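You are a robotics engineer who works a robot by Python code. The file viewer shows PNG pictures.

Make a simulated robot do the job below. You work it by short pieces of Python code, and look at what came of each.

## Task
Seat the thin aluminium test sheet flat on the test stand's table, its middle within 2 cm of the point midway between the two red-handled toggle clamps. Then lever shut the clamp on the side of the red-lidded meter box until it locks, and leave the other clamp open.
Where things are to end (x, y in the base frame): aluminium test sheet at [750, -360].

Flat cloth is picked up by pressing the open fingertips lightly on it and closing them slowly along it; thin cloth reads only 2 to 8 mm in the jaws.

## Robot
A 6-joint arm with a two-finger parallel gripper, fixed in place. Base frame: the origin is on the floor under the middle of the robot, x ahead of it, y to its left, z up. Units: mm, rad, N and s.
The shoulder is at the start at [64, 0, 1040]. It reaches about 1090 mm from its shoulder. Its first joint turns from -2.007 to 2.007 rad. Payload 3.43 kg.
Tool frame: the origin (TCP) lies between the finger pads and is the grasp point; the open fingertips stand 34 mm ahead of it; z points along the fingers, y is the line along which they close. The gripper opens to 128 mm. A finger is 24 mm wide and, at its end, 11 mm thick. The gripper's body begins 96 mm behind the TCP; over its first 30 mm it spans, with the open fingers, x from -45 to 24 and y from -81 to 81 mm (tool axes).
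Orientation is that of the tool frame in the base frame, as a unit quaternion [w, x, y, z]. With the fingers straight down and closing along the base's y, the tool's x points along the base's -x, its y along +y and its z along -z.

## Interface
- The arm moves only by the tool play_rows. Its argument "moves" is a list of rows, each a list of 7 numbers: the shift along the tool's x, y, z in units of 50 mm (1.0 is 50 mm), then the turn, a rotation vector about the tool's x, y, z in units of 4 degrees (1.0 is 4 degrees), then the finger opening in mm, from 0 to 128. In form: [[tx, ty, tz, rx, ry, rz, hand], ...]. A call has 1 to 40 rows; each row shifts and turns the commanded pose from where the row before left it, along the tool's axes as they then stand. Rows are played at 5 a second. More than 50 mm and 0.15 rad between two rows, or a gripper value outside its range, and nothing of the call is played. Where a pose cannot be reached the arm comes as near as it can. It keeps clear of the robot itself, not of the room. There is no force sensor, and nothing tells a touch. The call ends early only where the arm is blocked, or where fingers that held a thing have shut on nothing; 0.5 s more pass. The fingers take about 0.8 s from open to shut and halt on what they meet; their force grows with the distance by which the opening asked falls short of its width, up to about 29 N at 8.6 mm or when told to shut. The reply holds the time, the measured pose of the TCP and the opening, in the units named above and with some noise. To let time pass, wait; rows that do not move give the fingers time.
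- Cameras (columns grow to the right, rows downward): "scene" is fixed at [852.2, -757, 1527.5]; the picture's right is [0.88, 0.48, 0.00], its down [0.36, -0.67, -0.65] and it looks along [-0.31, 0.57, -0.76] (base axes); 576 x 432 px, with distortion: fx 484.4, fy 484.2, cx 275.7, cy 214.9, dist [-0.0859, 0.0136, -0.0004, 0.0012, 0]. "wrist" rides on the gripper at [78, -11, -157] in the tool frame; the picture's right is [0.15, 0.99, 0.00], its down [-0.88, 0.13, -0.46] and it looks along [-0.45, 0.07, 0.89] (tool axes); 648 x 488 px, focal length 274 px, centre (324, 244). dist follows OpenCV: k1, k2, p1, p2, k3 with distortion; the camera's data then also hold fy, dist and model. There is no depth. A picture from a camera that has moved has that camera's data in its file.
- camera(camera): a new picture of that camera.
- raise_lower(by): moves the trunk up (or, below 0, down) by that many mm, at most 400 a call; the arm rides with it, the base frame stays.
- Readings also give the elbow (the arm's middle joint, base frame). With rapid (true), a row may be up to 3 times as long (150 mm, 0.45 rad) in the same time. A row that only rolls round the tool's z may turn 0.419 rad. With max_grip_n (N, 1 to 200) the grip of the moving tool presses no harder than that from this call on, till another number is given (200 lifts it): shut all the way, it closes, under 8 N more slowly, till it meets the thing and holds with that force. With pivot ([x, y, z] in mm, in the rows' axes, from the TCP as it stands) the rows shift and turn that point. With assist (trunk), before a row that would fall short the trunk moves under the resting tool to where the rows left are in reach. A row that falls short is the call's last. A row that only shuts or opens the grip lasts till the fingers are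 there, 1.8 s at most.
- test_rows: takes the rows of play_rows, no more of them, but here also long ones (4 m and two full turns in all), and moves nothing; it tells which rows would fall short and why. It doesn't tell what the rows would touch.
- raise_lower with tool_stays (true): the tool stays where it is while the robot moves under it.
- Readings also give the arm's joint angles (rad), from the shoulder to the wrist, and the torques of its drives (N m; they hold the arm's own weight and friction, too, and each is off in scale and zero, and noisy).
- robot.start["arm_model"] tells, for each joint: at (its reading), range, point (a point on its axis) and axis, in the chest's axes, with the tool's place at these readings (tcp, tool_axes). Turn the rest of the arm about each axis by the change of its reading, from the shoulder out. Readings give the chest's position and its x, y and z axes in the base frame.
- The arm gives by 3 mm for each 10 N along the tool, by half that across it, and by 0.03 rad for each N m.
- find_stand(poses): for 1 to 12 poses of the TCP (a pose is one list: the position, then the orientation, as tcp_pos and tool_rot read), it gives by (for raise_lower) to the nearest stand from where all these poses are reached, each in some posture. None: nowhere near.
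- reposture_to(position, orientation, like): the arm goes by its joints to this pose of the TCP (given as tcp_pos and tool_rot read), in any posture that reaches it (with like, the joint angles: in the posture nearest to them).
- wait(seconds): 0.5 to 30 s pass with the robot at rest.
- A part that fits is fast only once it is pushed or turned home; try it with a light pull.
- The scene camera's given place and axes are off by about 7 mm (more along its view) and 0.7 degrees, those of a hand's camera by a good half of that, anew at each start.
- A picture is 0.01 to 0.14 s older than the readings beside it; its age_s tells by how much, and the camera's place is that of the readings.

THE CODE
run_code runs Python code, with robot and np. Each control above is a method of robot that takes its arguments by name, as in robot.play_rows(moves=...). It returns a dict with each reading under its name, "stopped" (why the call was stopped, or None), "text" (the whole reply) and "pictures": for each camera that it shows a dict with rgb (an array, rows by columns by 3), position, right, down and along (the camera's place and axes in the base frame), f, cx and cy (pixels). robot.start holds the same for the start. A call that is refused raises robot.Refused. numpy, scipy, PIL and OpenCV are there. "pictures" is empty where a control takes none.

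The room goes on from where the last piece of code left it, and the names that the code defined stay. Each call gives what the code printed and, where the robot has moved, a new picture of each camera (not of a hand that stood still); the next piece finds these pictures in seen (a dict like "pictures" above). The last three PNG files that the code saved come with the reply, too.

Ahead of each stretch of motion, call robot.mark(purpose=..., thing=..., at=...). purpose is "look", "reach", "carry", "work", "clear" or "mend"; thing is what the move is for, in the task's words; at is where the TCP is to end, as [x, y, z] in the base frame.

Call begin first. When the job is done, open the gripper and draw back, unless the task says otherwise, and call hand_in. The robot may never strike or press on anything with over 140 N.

Request:
begin()

```text
The code runs in /workdir/runs/start0.
time: 0.0
tcp_pos: [601.2, -163.8, 1038.9]
tool_rot: [0.0, 0.0, 1.0, 0.001]
gripper_width: 128.4
joint angles: [0.295, 0.3, 0.0, 1.7, 0.0, 1.141, -0.295]
joint torques: [-0.14, -22.72, 0.53, -10.97, -0.02, -0.06, -0.03]
elbow: [218.2, -43.6, 1429.7]
trunk travel left (down, up): [-555.0, 235.0]
chest position: [63.5, 0.3, 1038.6]
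chest axes: [[1.0, 0.0, 0.0], [0.0, 1.0, 0.0], [0.0, 0.0, 1.0]]
at 0 s; pictures: scene, wrist
```

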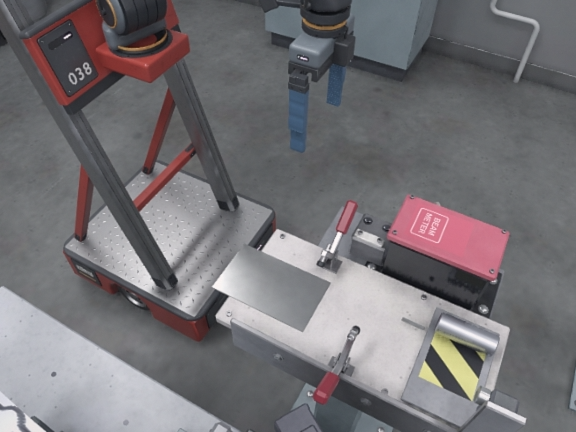

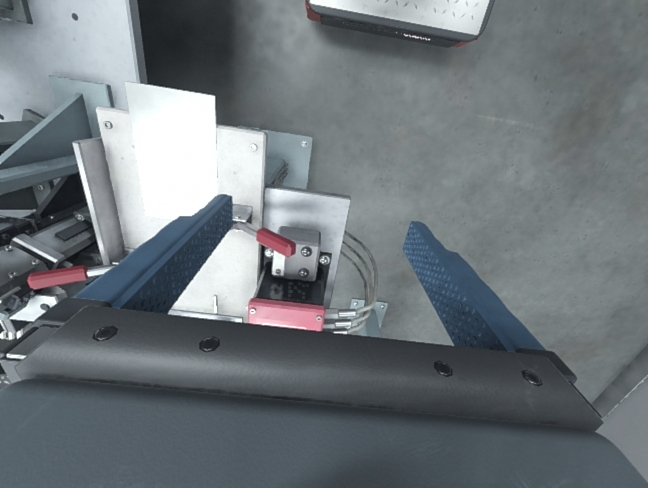

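```python
from PIL import Image
import cv2
S=robot.start
print({k:v for k,v in S.items() if k not in('pictures','text')})
for c,p in S['pictures'].items():
    print(c,{k:v for k,v in p.items() if k!='rgb'})
def crop(p,box,s,name):
    im=Image.fromarray(np.array(p['rgb'],dtype=np.uint8)).crop(box)
    im=im.resize((im.width*s,im.height*s),Image.BICUBIC); im.save(name)
P0=S['pictures']
crop(P0['scene'],(200,180,420,420),5,'a.png')
crop(P0['wrist'],(10,60,370,340),4,'b.png')
```

```text
{'stopped': None, 'time': 0.0, 'tcp_pos': [601.2, -163.8, 1038.9], 'tool_rot': [0.0, 0.0, 1.0, 0.001], 'gripper_width': 128.4, 'joint angles': [0.295, 0.3, 0.0, 1.7, 0.0, 1.141, -0.295], 'joint torques': [-0.14, -22.72, 0.53, -10.97, -0.02, -0.06, -0.03], 'elbow': [218.2, -43.6, 1429.7], 'trunk travel left (down, up)': [-555.0, 235.0], 'chest position': [63.5, 0.3, 1038.6], 'chest axes': [[1.0, 0.0, 0.0], [0.0, 1.0, 0.0], [0.0, 0.0, 1.0]], 'arm_model': {'at': [0.29496, 0.29967, 0.0, 1.70065, 0.0, 1.14127, -0.29496], 'range': [[-1.95477, 1.95477], [-0.31416, 2.70526], [0.0, 0.0], [0.03491, 2.56563], [-2.86234, 2.86234], [-2.00713, 2.00713], [-3.00197, 3.00197]], 'point': [[0.0, 0.0, -99.9], [0.0, 0.0, 0.1], [35.5, -10.8, 120.5], [156.1, -47.4, 389.3], [289.4, -87.9, 370.6], [537.8, -163.4, 251.7], [537.8, -163.4, 181.7]], 'axis': [[0.0, 0.0, -1.0], [0.2907, 0.9568, 0.0], [0.0, 0.0, 0.0], [0.2907, 0.9568, 0.0], [0.8699, -0.2643, -0.4164], [0.2907, 0.9568, -0.0001], [0.0, -0.0001, -1.0]], 'slides': [False, False, False, False, False, False, False], 'tcp': [537.8, -163.4, 0.7], 'tool_axes': [[-1.0, -0.0001, 0.0], [-0.0001, 1.0, -0.0001], [0.0, -0.0001, -1.0]]}}
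scene {'position': array([ 852.2, -757. , 1527.5]), 'right': array([0.8778, 0.4791, 0.    ]), 'down': array([ 0.3645, -0.6678, -0.649 ]), 'along': array([-0.3109,  0.5696, -0.7608]), 'f': 484.4, 'cx': 275.7, 'cy': 214.9, 'fy': 484.2, 'dist': array([-0.0859,  0.0136, -0.0004,  0.0012,  0.    ]), 'model': 'radial', 'age_s': 0.108}
wrist {'position': array([ 524.5, -174.8, 1197.5]), 'right': array([-1.447e-01,  9.895e-01, -2.000e-04]), 'down': array([0.8807, 0.1288, 0.4557]), 'along': array([ 0.4509,  0.0658, -0.8901]), 'f': 274.3, 'cx': 324.0, 'cy': 244.0, 'age_s': 0.037}
at 0 s; pictures: a.png, b.png
```

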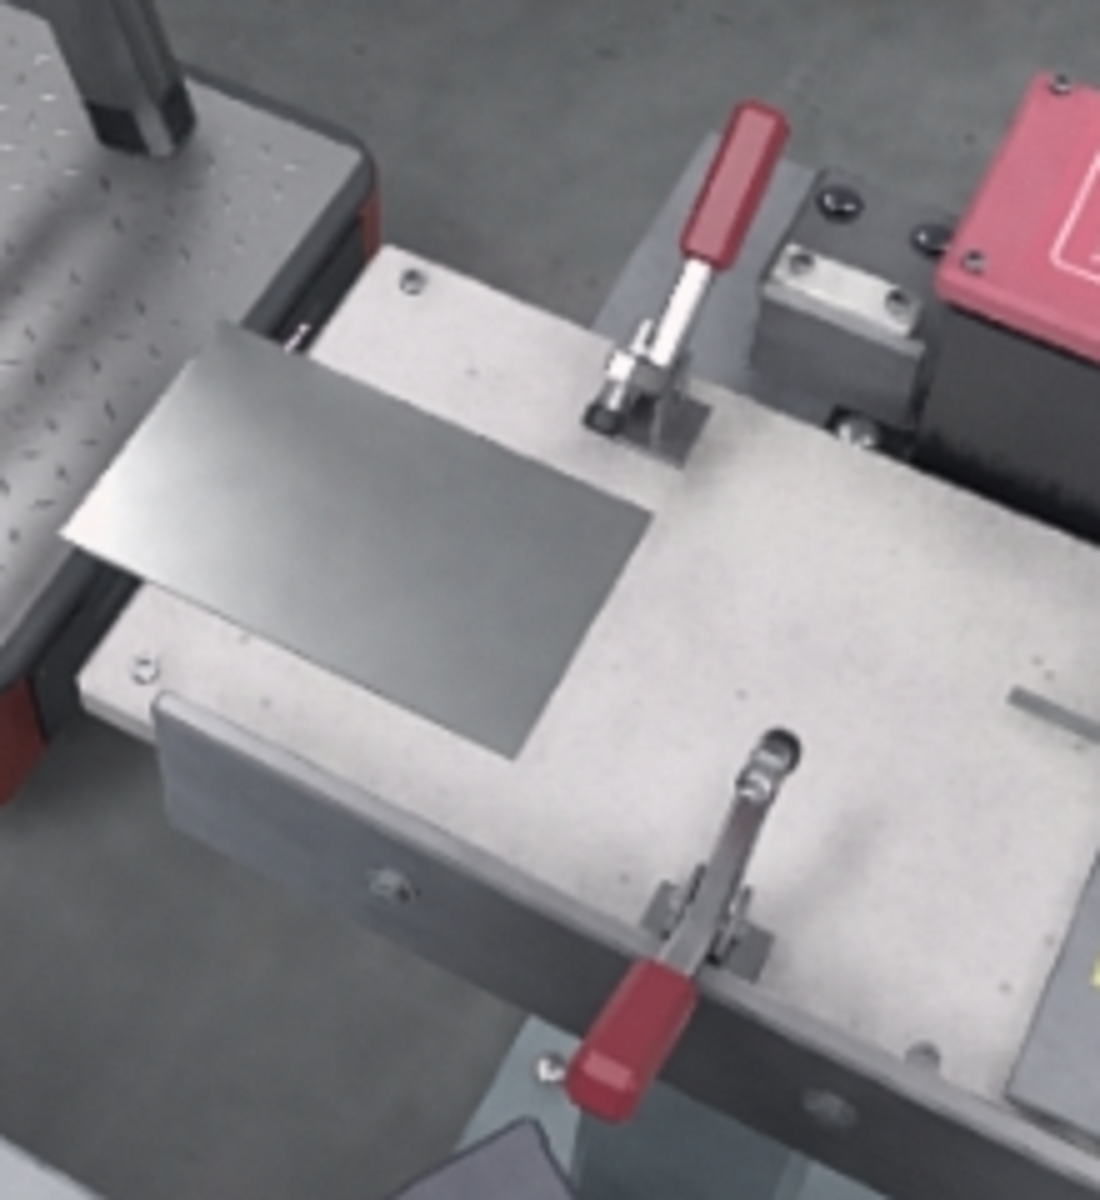

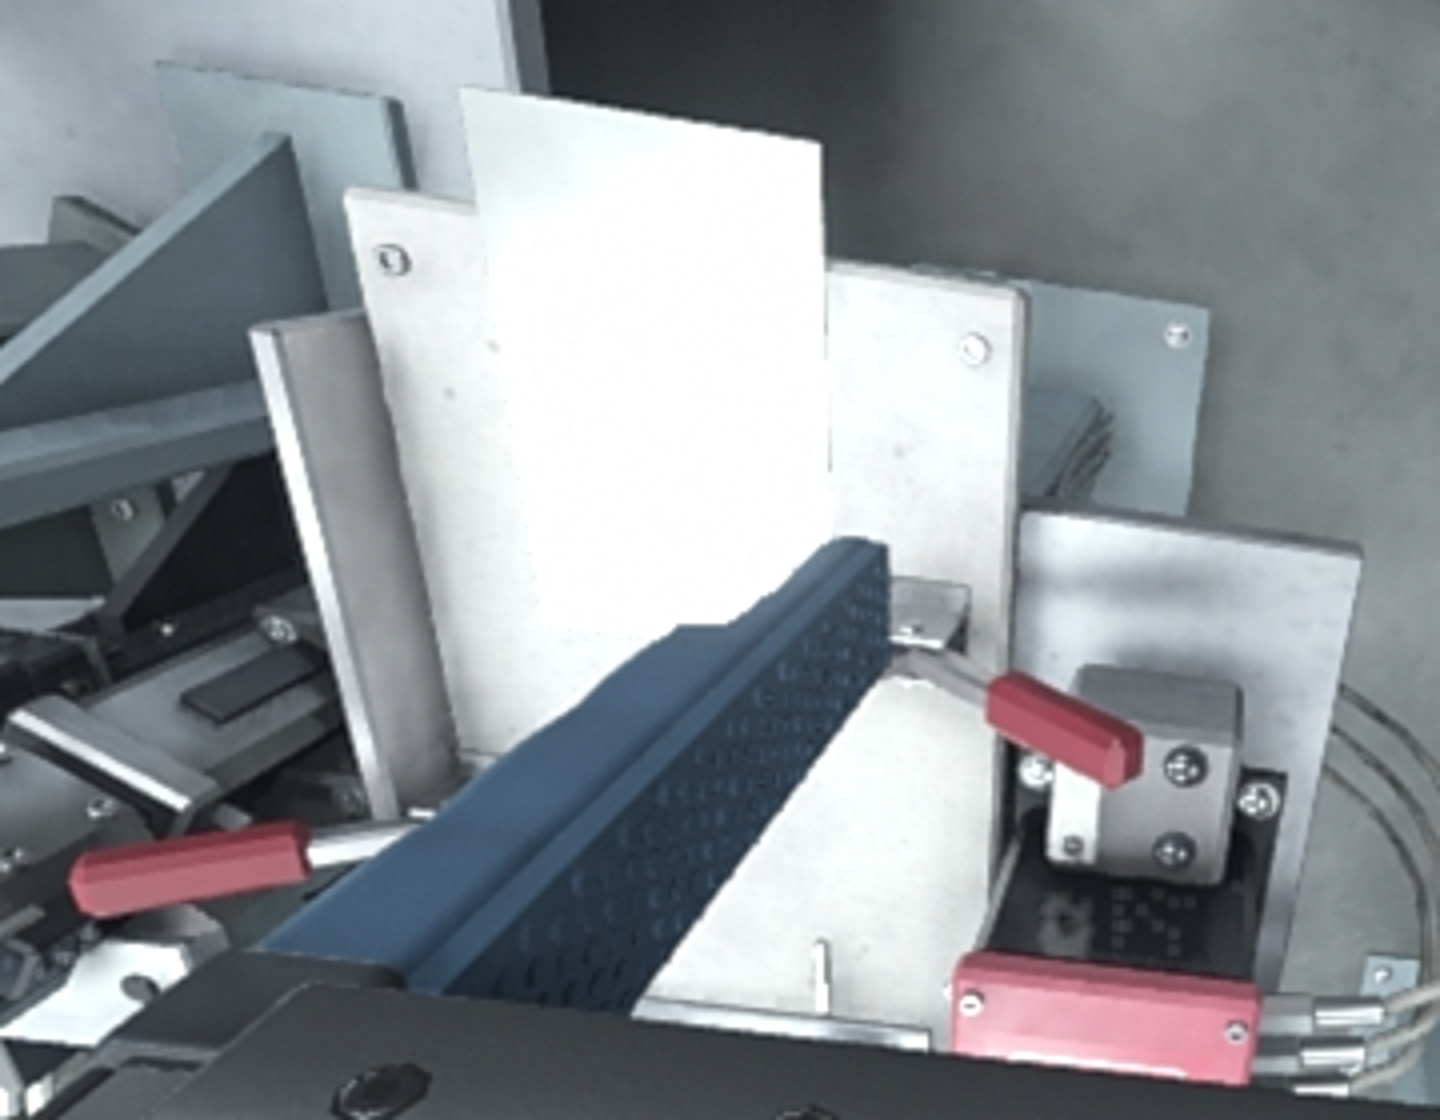

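```python
def ray(p,u,v):
    x=(u-p['cx'])/p['f']; y=(v-p['cy'])/p.get('fy',p['f'])
    if 'dist' in p and p['dist'] is not None:
        K=np.array([[p['f'],0,p['cx']],[0,p.get('fy',p['f']),p['cy']],[0,0,1.]])
        x,y=cv2.undistortPoints(np.array([[[u,v]]],float),K,np.array(p['dist'],float))[0,0]
    d=np.array(p['along'])+x*np.array(p['right'])+y*np.array(p['down'])
    return np.array(p['position'],float),d/np.linalg.norm(d)
def proj(p,X):
    d=np.array(X,float)-p['position']
    c=np.array([d@p['right'],d@p['down'],d@p['along']])
    K=np.array([[p['f'],0,p['cx']],[0,p.get('fy',p['f']),p['cy']],[0,0,1.]])
    return cv2.projectPoints(c[None],np.zeros(3),np.zeros(3),K,np.array(p.get('dist',np.zeros(5)),float))[0][0,0]
def tri(*rs):
    A=np.zeros((3,3));b=np.zeros(3)
    for o,d in rs:
        M=np.eye(3)-np.outer(d,d);A+=M;b+=M@o
    X=np.linalg.solve(A,b)
    return X.round(1),[round(float(np.linalg.norm(np.cross(X-o,d))),1) for o,d in rs]
def onz(r,z):
    o,d=r; return (o+d*(z-o[2])/d[2]).round(1)
def cp(box,s,X,Y): return box[0]+X/s-0.5, box[1]+Y/s-0.5
sA=lambda X,Y: ray(P0['scene'],*cp((200,180),5,X,Y))
wA=lambda X,Y: ray(P0['wrist'],*cp((10,60),4,X,Y))
for n,a,b in [('screw1',(412,281),(973,348)),('screw2',(145,668),(392,261)),('sheet -y',(60,535),(461,88)),('sheet +y',(222,322),(820,145)),
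  ('tab corner+y',(386,245),(1020,288)),('tab corner-y',(80,680),(345,192)),('handleA tip',(763,112),(1122,760)),('handleA base',(703,258),(992,700)),('handleB tip',(603,1085),(82,885)),('handleB base',(668,975),(305,848)),
  ('lid screw',(975,261),(970,1002)),('lid screw2',(1062,83),(1236,1031)),('pin',(1012,695),(822,942))]:
    print(n,tri(sA(*a),wA(*b)))
```

```text
screw1 (array([ 591.5, -260.8,  810. ]), [2.7, 2.7])
screw2 (array([ 591.2, -447.6,  810.9]), [2.2, 2.2])
sheet -y (array([ 537.7, -417.2,  810.3]), [1.9, 1.9])
sheet +y (array([ 538. , -310.1,  808.5]), [2.6, 2.6])
tab corner+y (array([ 571.8, -246.7,  804.6]), [3.5, 3.5])
tab corner-y (array([ 573.1, -460.5,  807.5]), [2.5, 2.5])
handleA tip (array([ 695.2, -192.3,  892.2]), [2.3, 2.3])
handleA base (array([ 695.6, -239.5,  862. ]), [2.7, 2.7])
handleB tip (array([ 792.6, -532. ,  893.7]), [2.8, 2.8])
handleB base (array([ 791.9, -483.6,  862.1]), [3.4, 3.4])
lid screw (array([ 786.2, -234.1,  908.4]), [2.0, 2.0])
lid screw2 (array([ 786.4, -143.1,  907.7]), [2.0, 2.0])
pin (array([ 849.7, -319.8,  810.3]), [2.0, 2.0])
at 0 s; pictures: none, as the robot has not moved
```

```python
for n,a in [('c1',(60,535)),('c2',(222,322)),('c3',(654,514)),('c4',(514,759)),('A base1',(683,468)),('A base2',(711,407)),('B base1',(757,980)),('B base2',(775,937)),('B base3',(663,880)),('B base 4',(641,925))]:
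    print(n,onz(sA(*a),809))
for n,b in [('c1',(461,88)),('c2',(820,145)),('c4',(540,610)),('A base',(968,587))]:
    print(n,onz(wA(*b),809))
ims=[np.array(robot.camera(camera='scene')['pictures']['scene']['rgb'],float) for i in range(8)]
Pm=dict(P0['scene']);Pm['rgb']=np.mean(ims,0)
crop(Pm,(300,190,380,285),12,'a.png')
crop(Pm,(300,315,380,410),12,'b.png')
crop(Pm,(190,170,576,432),3,'c.png')
```

```text
c1 [ 539.  -416.1  809. ]
c2 [ 540.7 -309.5  809. ]
c3 [ 716.4 -309.3  809. ]
c4 [ 715.6 -416.7  809. ]
A base1 [ 717.5 -286.9  809. ]
A base2 [ 715.6 -257.9  809. ]
B base1 [ 814.8 -448.1  809. ]
B base2 [ 814.3 -432.7  809. ]
B base3 [ 775.7 -431.9  809. ]
B base 4 [ 775.9 -448.8  809. ]
c1 [ 536.  -419.1  809. ]
c2 [ 535.7 -311.2  809. ]
c4 [ 706.9 -420.6  809. ]
A base [ 674.5 -261.8  809. ]
at 0 s; pictures: a.png, b.png, c.png
```

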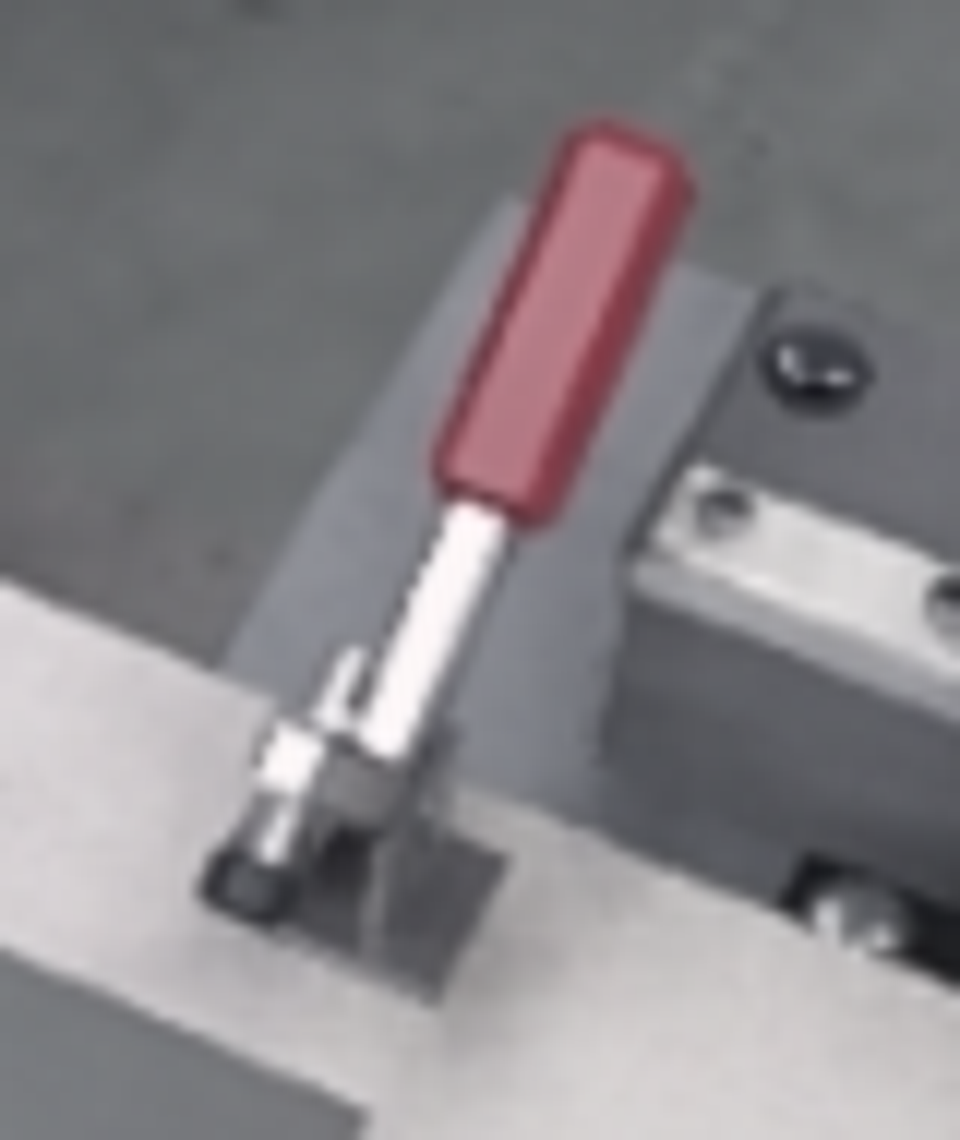

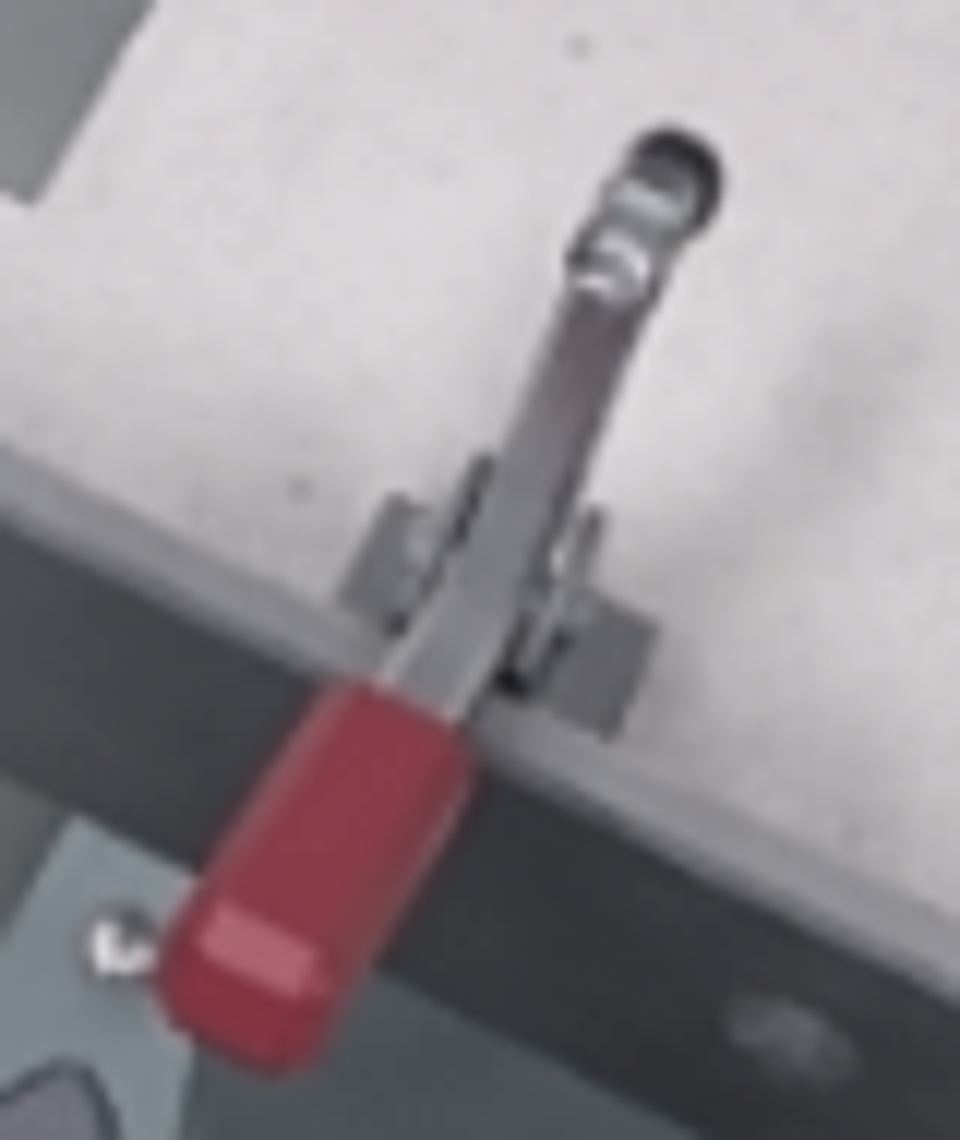

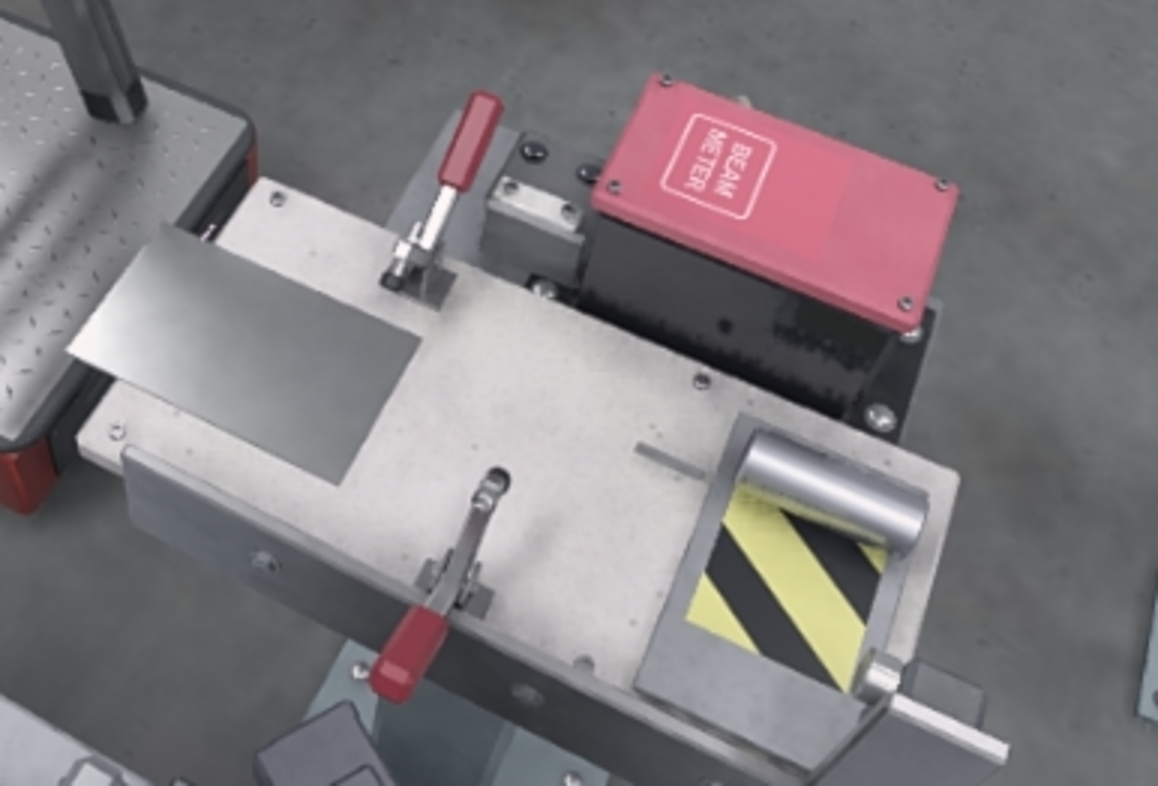

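```python
from scipy.spatial.transform import Rotation as Rot, Slerp
def onx(r,x):
    o,d=r; return (o+d*(x-o[0])/d[0]).round(1)
s1=lambda X,Y: ray(P0['scene'],*cp((300,190),12,X,Y)); s2=lambda X,Y: ray(P0['scene'],*cp((300,315),12,X,Y))
print('A foot',onx(s1(245,890),697),'A nut',onx(s1(290,760),697),'tip',onx(s1(630,140),697))
print('B foot',onx(s2(675,170),795),'B nut',onx(s2(610,270),795))
def q2R(q): return Rot.from_quat([q[1],q[2],q[3],q[0]])
def R2q(R):
    x=R.as_quat(); return [x[3],x[0],x[1],x[2]]
RD=q2R([0,0,1,0])
cmd=[np.array(S['tcp_pos'],float),q2R(S['tool_rot']),128.]
def rows_for(poses,start=None):
    p,R,_=start or cmd; rows=[]
    for (p2,R2,g) in poses:
        t=R.inv().apply(np.array(p2)-p)/50; r=np.degrees((R.inv()*R2).as_rotvec())/4
        rows.append([*map(float,t),*map(float,r),float(g)]); p,R=np.array(p2,float),R2
    return rows
def show(r):
    print({k:r[k] for k in('stopped','time','tcp_pos','tool_rot','gripper_width','joint angles','joint torques','chest position')})
def play(poses,**kw):
    global cmd,last
    r=robot.play_rows(moves=rows_for(poses),**kw); cmd=[np.array(poses[-1][0],float),poses[-1][1],poses[-1][2]]; last=r; show(r); return r
def ease(n): 
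    t=np.arange(1,n+1)/n; return t*t*(3-2*t)
def bez(pts,t):
    pts=[np.array(p,float) for p in pts]
    while len(pts)>1: pts=[a*(1-t)+b*t for a,b in zip(pts,pts[1:])]
    return pts[0]
def curve(ctrl,R2,g,n,start=None):
    p,R,g0=start or cmd; sl=Slerp([0,1],Rot.concatenate([R,R2]))
    return [(bez([p]+ctrl,t),sl(t),g0+(g-g0)*t) for t in ease(n)]
path=curve([[600,-363,1000],[600,-363,885]],RD,24,11)
print(robot.test_rows(moves=rows_for(path+[([600,-363,841],RD,24),([722,-361,841],RD,24)]))['text'])
from PIL import ImageDraw
def overlay(p,box,s,pts,name):
    im=Image.fromarray(np.array(p['rgb'],dtype=np.uint8)).crop(box); im=im.resize((im.width*s,im.height*s),Image.BICUBIC); d=ImageDraw.Draw(im)
    for X in pts:
        u,v=proj(p,X); x=(u+.5-box[0])*s;y=(v+.5-box[1])*s; d.ellipse([x-3,y-3,x+3,y+3],fill=(0,255,0))
    im.save(name)
tips=[np.array(S['tcp_pos'])+[a,b,-34] for a in(-12,12) for b in(-75,-64,64,75)]
overlay(Pm,(260,0,380,170),7,tips,'a.png')
overlay(P0['wrist'],(0,150,648,400),2,tips,'b.png')
```

```text
A foot [ 697.  -320.   866.2] A nut [ 697.  -308.2  882.5] tip [ 697.  -193.   897.1]
B foot [ 795.  -399.8  862.7] B nut [ 795.  -426.8  882.9]
every row is in reach
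at 0 s; pictures: scene, wrist, a.png, b.png
```

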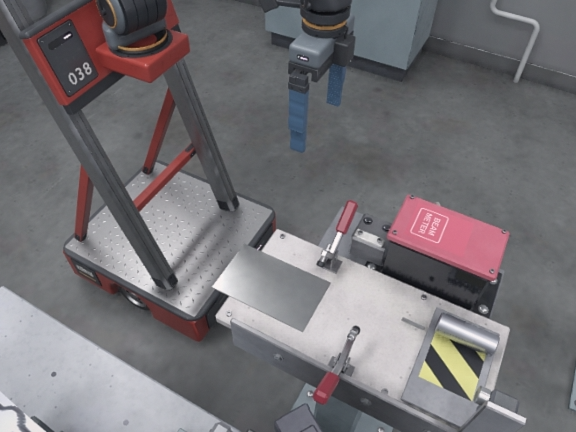

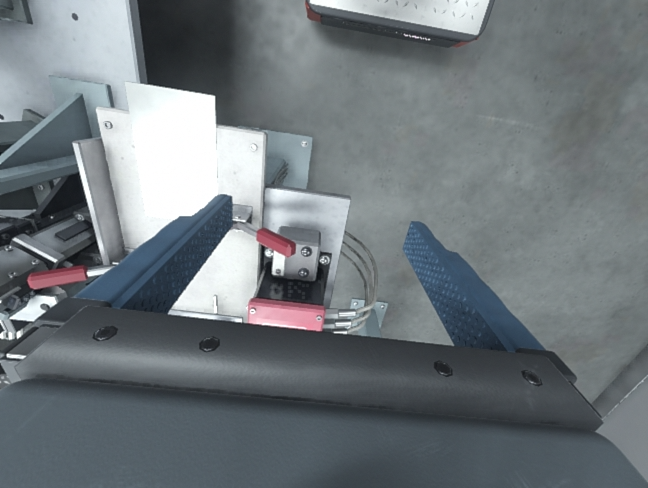

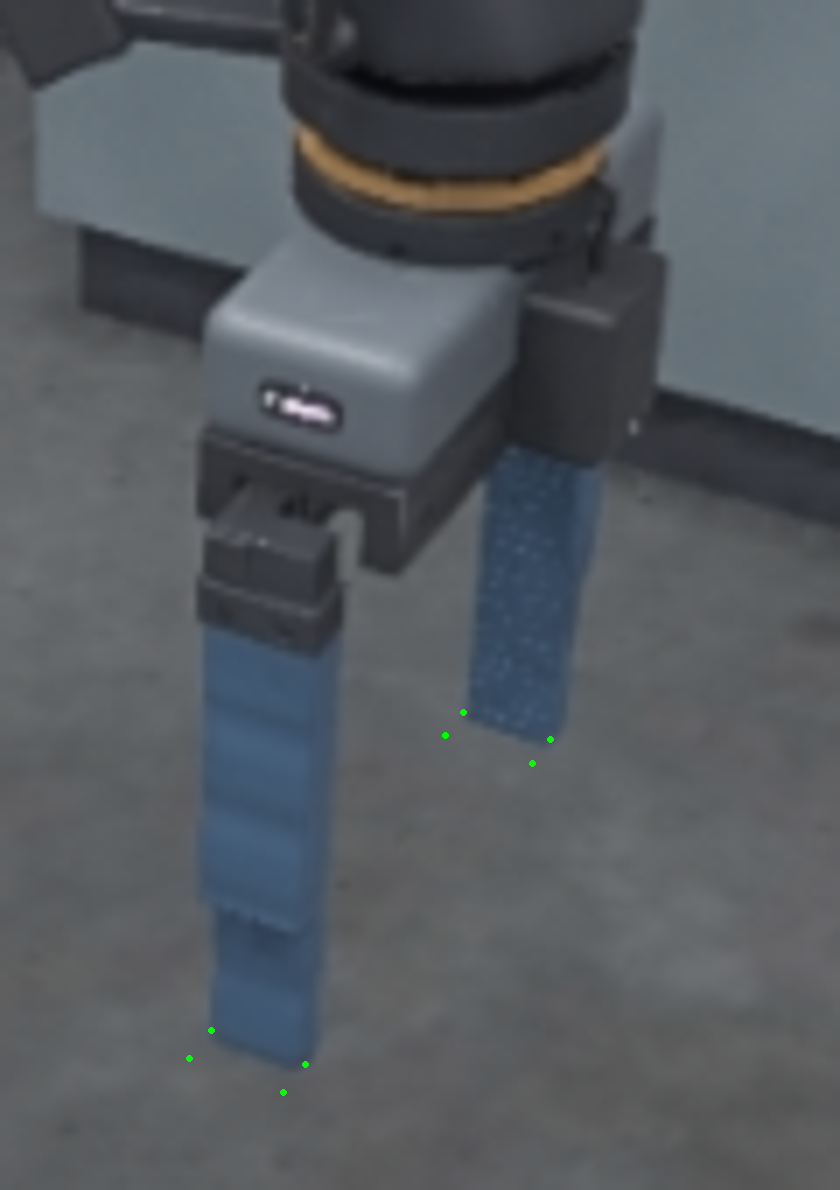

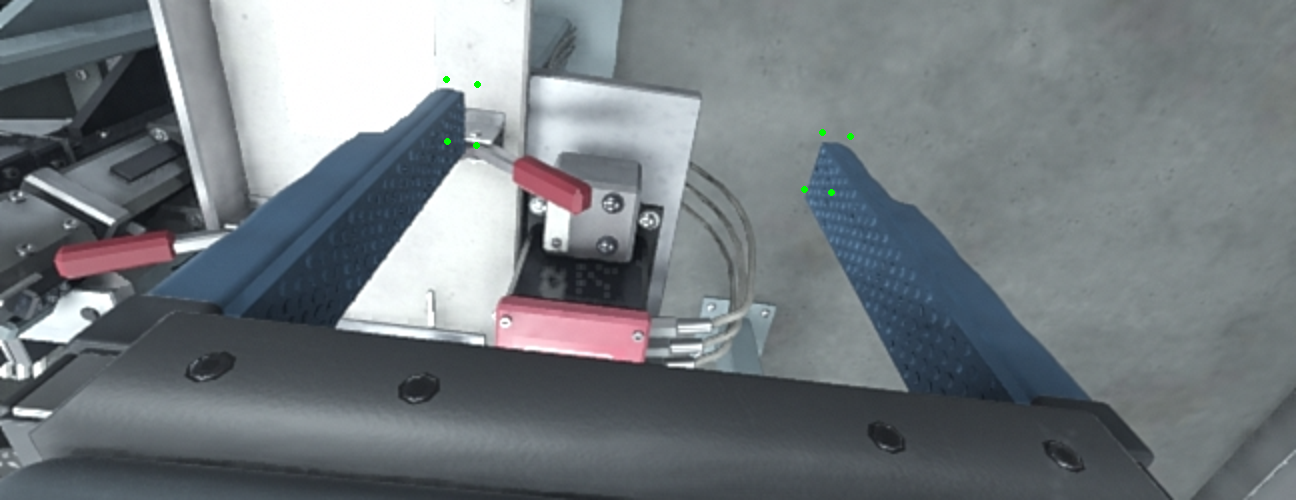

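```python
robot.mark(purpose='reach',thing='aluminium test sheet',at=[622,-365,842])
r=play(curve([[622,-365,1000],[622,-365,868]],RD,12,11))
```

```text
{'stopped': None, 'time': 2.7, 'tcp_pos': [621.3, -365.2, 869.8], 'tool_rot': [0.0, -0.001, 1.0, 0.002], 'gripper_width': 12.0, 'joint angles': [0.579, 0.703, 0.0, 1.496, 0.002, 0.944, -0.583], 'joint torques': [0.48, -31.71, 0.59, -9.77, -0.03, -0.08, -0.01], 'chest position': [63.5, 0.2, 1038.6]}
at 3 s; pictures: scene, wrist
```

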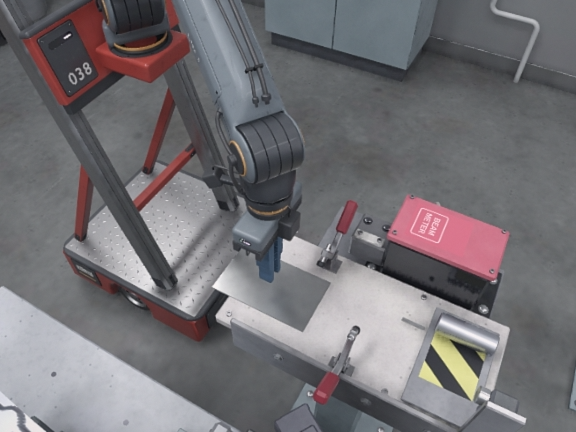

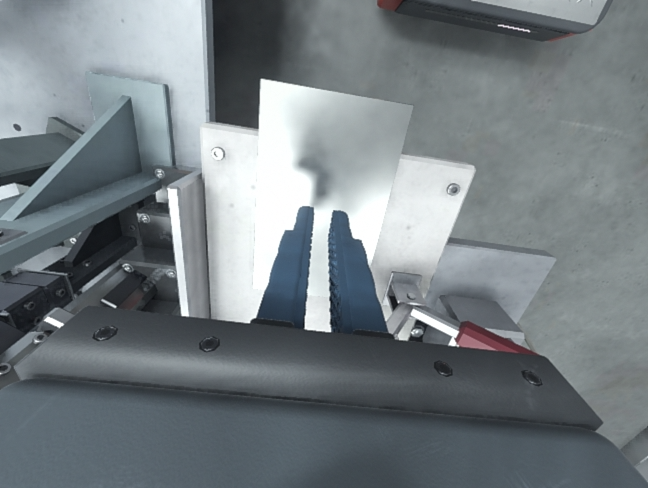

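```python
def avgpic(c,n=6):
    rs=[robot.camera(camera=c) for i in range(n)]
    p=dict(rs[-1]['pictures'][c])
    for k in('rgb','position','right','down','along'): p[k]=np.mean([np.array(r['pictures'][c][k],float) for r in rs],0)
    return p,rs
W1,rs=avgpic('wrist'); C1,_=avgpic('scene')
print(rs[0].keys())
for r in rs: print(r.get('tcp_pos'),r.get('joint torques'),r.get('time'))
print({k:v for k,v in W1.items() if k!='rgb'})
crop(W1,(190,65,490,225),5,'a.png')
crop(W1,(370,250,540,365),8,'b.png')
tips=[np.array(last['tcp_pos'])+[a,b,-34] for a in(-11,11) for b in(-17,-6,6,17)]
overlay(C1,(205,220,345,340),8,tips,'c.png')
```

```text
dict_keys(['stopped', 'text', 'taken', 'pictures'])
None None None
None None None
None None None
None None None
None None None
None None None
{'position': array([ 543.2, -377.9, 1026. ]), 'right': array([-0.1493,  0.9888,  0.0016]), 'down': array([0.8799, 0.1321, 0.4564]), 'along': array([ 0.4511,  0.0695, -0.8897]), 'f': 274.3, 'cx': 324.0, 'cy': 244.0, 'age_s': 0.045}
at 3 s; pictures: a.png, b.png, c.png
```

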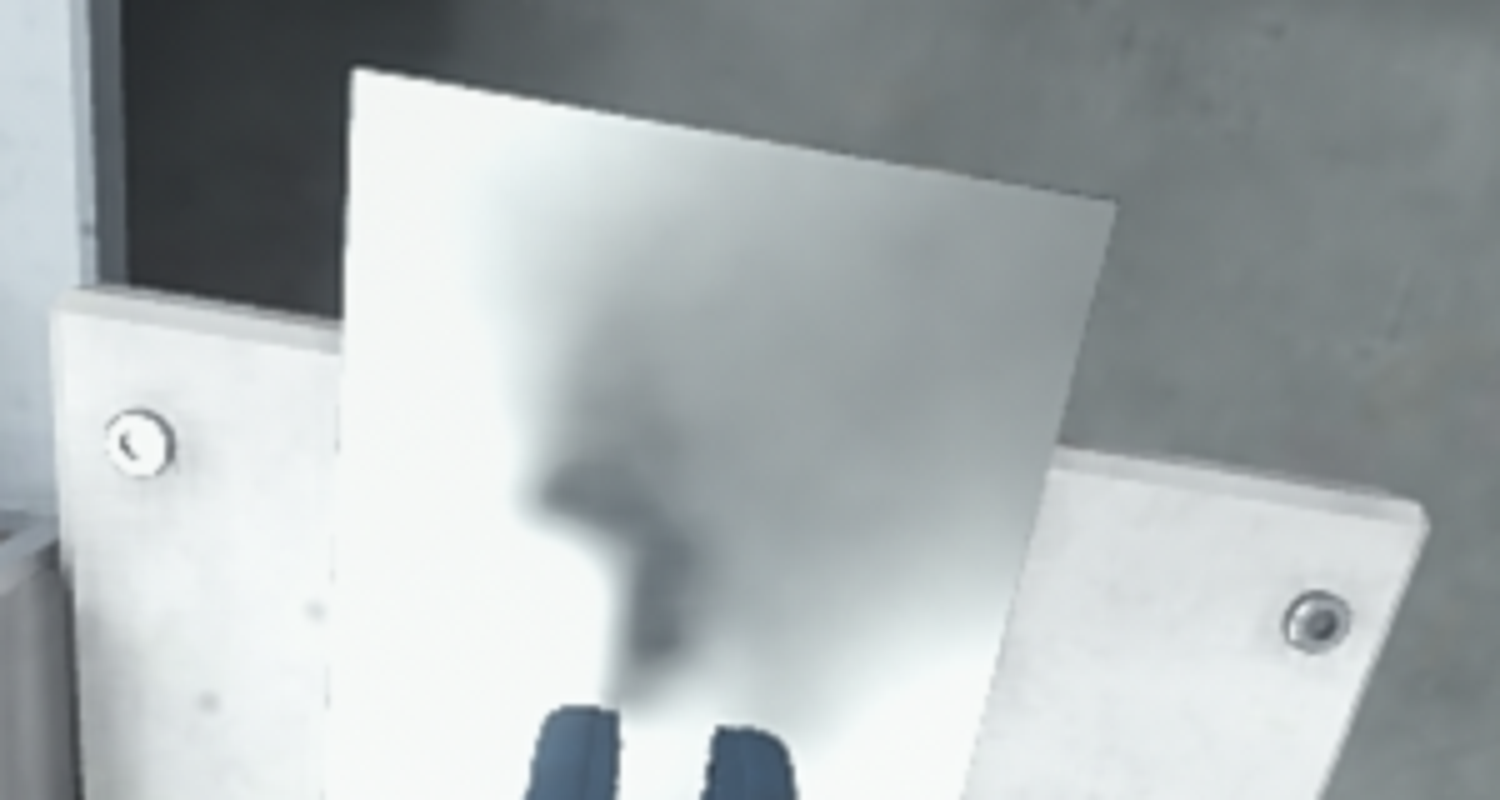

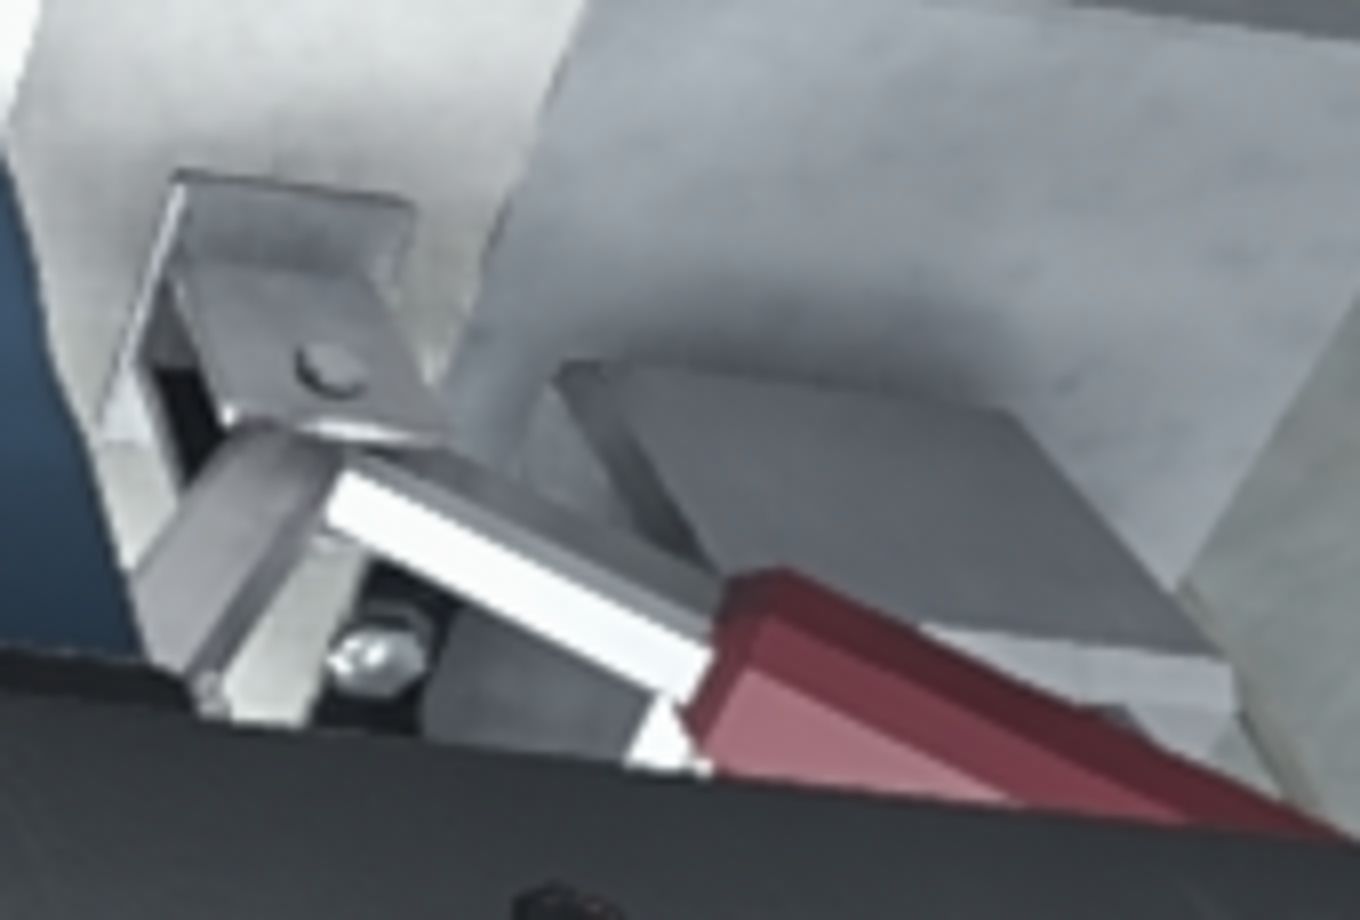

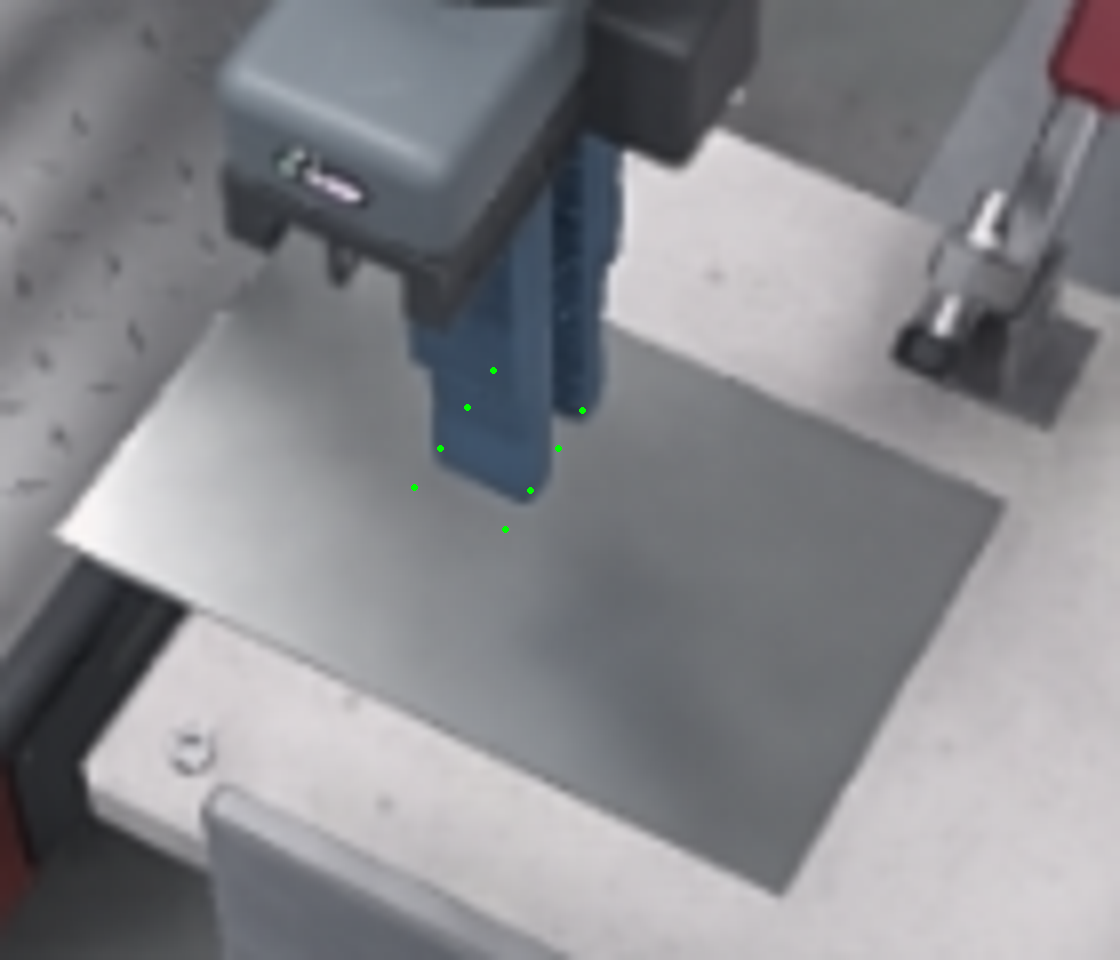

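```python
from scipy.optimize import least_squares
views={'s':P0['scene'],'w0':P0['wrist'],'w1':W1}
A_=lambda X,Y:cp((200,180),5,X,Y); B_=lambda X,Y:cp((10,60),4,X,Y); C_=lambda X,Y:cp((190,65),5,X,Y); D_=lambda X,Y:cp((370,250),8,X,Y); E_=lambda X,Y:cp((205,220),8,X,Y)
obs={'screw1':{'s':A_(412,281),'w0':B_(973,348),'w1':C_(1317,621)},
'screw2':{'s':E_(191,751),'w0':B_(392,261),'w1':C_(139,443)},
'c1':{'s':E_(53,535),'w0':B_(461,88),'w1':C_(352,66)},
'c2':{'w0':B_(821,144),'w1':C_(1117,202)},
'spot1':{'s':E_(385,804),'w0':B_(449,393),'w1':C_(209,701)},
'spot2':{'s':E_(350,703),'w0':B_(493,346),'w1':C_(316,610)},
'Abase':{'w0':B_(968,587),'w1':D_(415,205)},
'pivot':{'w0':B_(912,630),'w1':D_(334,369)},
'lid1':{'s':A_(975,261),'w0':B_(970,1002)},'lid2':{'s':A_(1062,83),'w0':B_(1236,1031)},
'pin':{'s':A_(1012,695),'w0':B_(822,942)},
'bolt':{'s':A_(856,431),'w0':B_(1038,770),'w1':D_(380,655)},
}
def corr(p,e):
    M=np.array([p['right'],p['down'],p['along']]).T
    M2=M@Rot.from_rotvec(e[3:]).as_matrix(); q=dict(p); q['position']=p['position']+M@e[:3]; q['right'],q['down'],q['along']=M2.T; return q
known=[('s',np.array(S['tcp_pos'])+[0,64,-34],cp((260,0),7,510,731)),('s',np.array(S['tcp_pos'])+[0,-68,-33],cp((260,0),7,257,1055)),('s',np.array([621.5,-365.2-10,869.3-33]),E_(482,483)),
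 ('w1',np.array([621.5-10,-365.2,869.3-34]),C_(666,718)),('w0',np.array(S['tcp_pos'])+[-10,-64,-34],B_(887,543)),('w0',np.array(S['tcp_pos'])+[-10,64,-34],cp((0,150),2,824,143))]
def bundle(useknown=True):
    names=list(obs); X0=[tri(*[ray(views[v],*uv) for v,uv in obs[n].items()])[0] for n in names]
    def f(x):
        V={k:corr(p,x[:6] if k=='s' else x[6:12]) for k,p in views.items()}; r=[]
        for i,n in enumerate(names):
            for v,uv in obs[n].items(): r+=list((proj(V[v],x[12+3*i:15+3*i])-uv)/0.5)
        if useknown:
            for v,X,uv in known: r+=list((proj(V[v],X)-uv)/1.5)
        r+=list(x[:3]/5)+list(x[3:6]/0.008)+list(x[6:9]/3)+list(x[9:12]/0.005)
        return np.array(r)
    s=least_squares(f,np.r_[np.zeros(12),np.ravel(X0)],x_scale='jac')
    print('cost',s.cost,s.x[:12].round(3))
    for i,n in enumerate(names): print(n,X0[i],s.x[12+3*i:15+3*i].round(1))
    return s.x[:6],s.x[6:12]
bundle(False); es,ew=bundle()
```

```text
cost 7.9818869141637405 [-2.534e+00  1.358e+00 -5.234e+00 -3.000e-03 -5.000e-03 -1.000e-03
  1.774e+00 -2.180e-01  1.164e+00  4.000e-03 -4.000e-03  2.000e-03]
screw1 [ 590.6 -261.6  807. ] [ 588.5 -262.9  803.8]
screw2 [ 590.2 -449.5  810.6] [ 588.2 -452.9  804.2]
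c1 [ 536.5 -419.2  810.9] [ 533.4 -422.4  803. ]
c2 [ 535.  -313.3  802.1] [ 533.9 -312.5  801.8]
spot1 [ 631.1 -440.1  808.1] [ 629.5 -443.   802.6]
spot2 [ 612.9 -422.9  807.9] [ 611.2 -425.6  802.2]
Abase [ 675.7 -262.7  804.4] [ 674.1 -262.6  803.6]
pivot [ 685.5 -276.8  827.3] [ 683.6 -276.6  826.3]
lid1 [ 786.2 -234.1  908.4] [ 784.5 -235.7  904.5]
lid2 [ 786.4 -143.1  907.7] [ 784.2 -144.6  904.4]
pin [ 849.7 -319.8  810.3] [ 848.6 -322.5  805.1]
bolt [ 761.7 -233.3  789.3] [ 759.8 -235.1  786.5]
cost 18.934431826230917 [-2.920e-01 -1.430e-01 -2.775e+00 -5.000e-03 -5.000e-03  1.000e-03
  3.508e+00  5.100e-02  3.778e+00  4.000e-03 -5.000e-03  2.000e-03]
screw1 [ 590.6 -261.6  807. ] [ 589.7 -261.2  801.9]
screw2 [ 590.2 -449.5  810.6] [ 589.2 -450.8  802.9]
c1 [ 536.5 -419.2  810.9] [ 534.5 -420.4  801.7]
c2 [ 535.  -313.3  802.1] [ 535.2 -310.8  799.9]
spot1 [ 631.1 -440.1  808.1] [ 630.4 -441.1  801.2]
spot2 [ 612.9 -422.9  807.9] [ 612.1 -423.7  800.8]
Abase [ 675.7 -262.7  804.4] [ 675.2 -260.9  801.5]
pivot [ 685.5 -276.8  827.3] [ 684.7 -274.9  824.2]
lid1 [ 786.2 -234.1  908.4] [ 785.5 -234.   902.7]
lid2 [ 786.4 -143.1  907.7] [ 785.4 -142.9  902.3]
pin [ 849.7 -319.8  810.3] [ 849.5 -320.8  803.3]
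bolt [ 761.7 -233.3  789.3] [ 760.8 -233.5  784.5]
at 3 s; pictures: none, as the robot has not moved
```

```python
r=play(curve([[622,-364,839]],RD,12,4))
t0=np.array(r['joint torques'])
for z in (836,833.5):
    r=play([([622,-364,z],RD,12)])
    d=np.array(r['joint torques'])-t0; print(z,d.round(2))
    if d[1]>3: break
```

```text
{'stopped': None, 'time': 3.9, 'tcp_pos': [621.4, -364.5, 841.0], 'tool_rot': [0.0, -0.001, 1.0, 0.002], 'gripper_width': 12.0, 'joint angles': [0.578, 0.74, 0.0, 1.506, 0.002, 0.897, -0.581], 'joint torques': [-0.13, -32.49, 0.22, -9.37, -0.02, -0.18, 0.01], 'chest position': [63.4, 0.2, 1038.6]}
{'stopped': None, 'time': 4.4, 'tcp_pos': [621.4, -363.0, 840.3], 'tool_rot': [0.0, -0.001, 1.0, 0.002], 'gripper_width': 12.0, 'joint angles': [0.578, 0.742, 0.0, 1.506, 0.002, 0.895, -0.581], 'joint torques': [0.16, -31.16, 0.29, -9.52, -0.03, -0.17, -0.02], 'chest position': [63.4, 0.3, 1038.6]}
836 [ 0.29  1.33  0.07 -0.15 -0.01  0.01 -0.03]
{'stopped': None, 'time': 5.1, 'tcp_pos': [621.9, -365.9, 836.3], 'tool_rot': [0.0, -0.001, 1.0, 0.002], 'gripper_width': 12.0, 'joint angles': [0.579, 0.745, 0.0, 1.508, 0.002, 0.888, -0.583], 'joint torques': [-0.36, -31.78, 0.33, -9.64, 0.0, -0.02, 0.04], 'chest position': [63.5, 0.2, 1038.6]}
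833.5 [-0.23  0.71  0.11 -0.27  0.02  0.16  0.03]
at 5 s; pictures: scene, wrist
```

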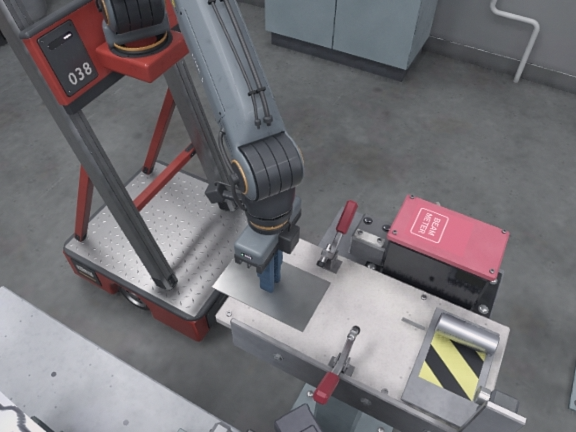

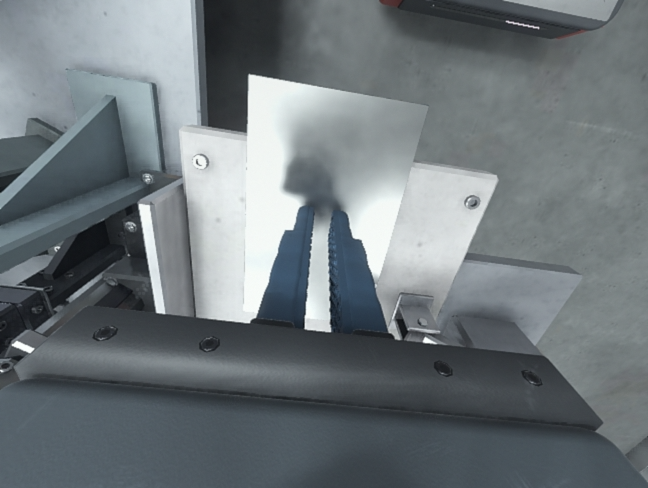

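```python
r=play([([622,-364,830.5],RD,12)])
print((np.array(r['joint torques'])-t0).round(2))
```

```text
{'stopped': None, 'time': 5.5, 'tcp_pos': [622.2, -365.7, 835.9], 'tool_rot': [0.001, -0.001, 1.0, 0.001], 'gripper_width': 12.0, 'joint angles': [0.578, 0.745, 0.0, 1.51, 0.002, 0.887, -0.581], 'joint torques': [-1.07, -27.42, 0.32, -6.48, 0.18, 0.12, 0.05], 'chest position': [63.3, 0.3, 1038.7]}
[-0.94  5.07  0.1   2.89  0.2   0.3   0.04]
at 6 s; pictures: scene, wrist
```

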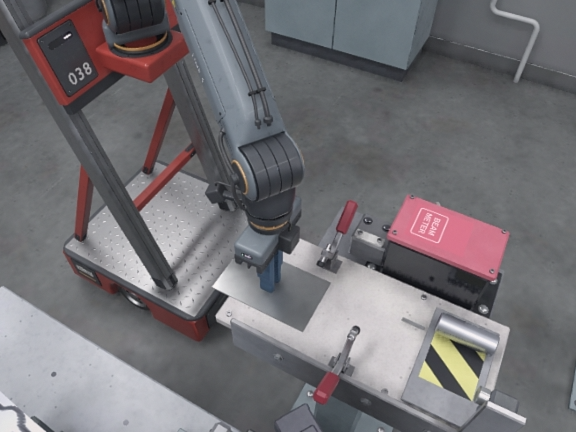

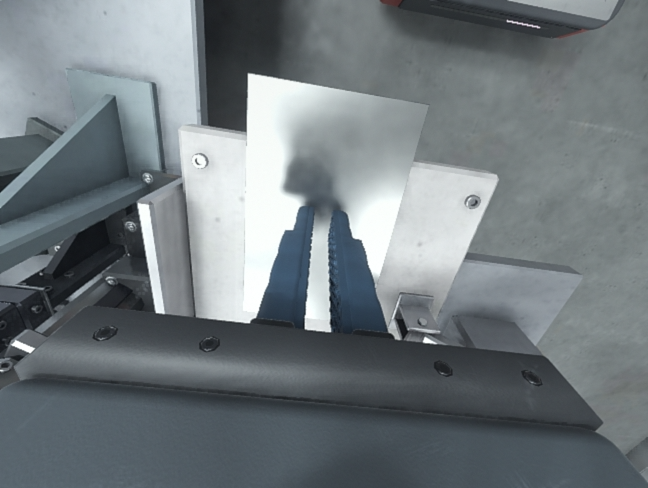

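```python
robot.mark(purpose='carry',thing='aluminium test sheet',at=[744,-362,836])
r=play([([622+d,-364,831],RD,12) for d in (3,9,17,26,35,42)])
```

```text
{'stopped': None, 'time': 7.1, 'tcp_pos': [665.5, -365.6, 835.5], 'tool_rot': [0.0, -0.001, 1.0, 0.001], 'gripper_width': 12.0, 'joint angles': [0.546, 0.824, 0.0, 1.361, 0.0, 0.958, -0.55], 'joint torques': [-0.57, -29.04, 0.47, -8.01, 0.21, -0.8, -0.06], 'chest position': [63.2, 0.3, 1038.6]}
at 7 s; pictures: scene, wrist
```

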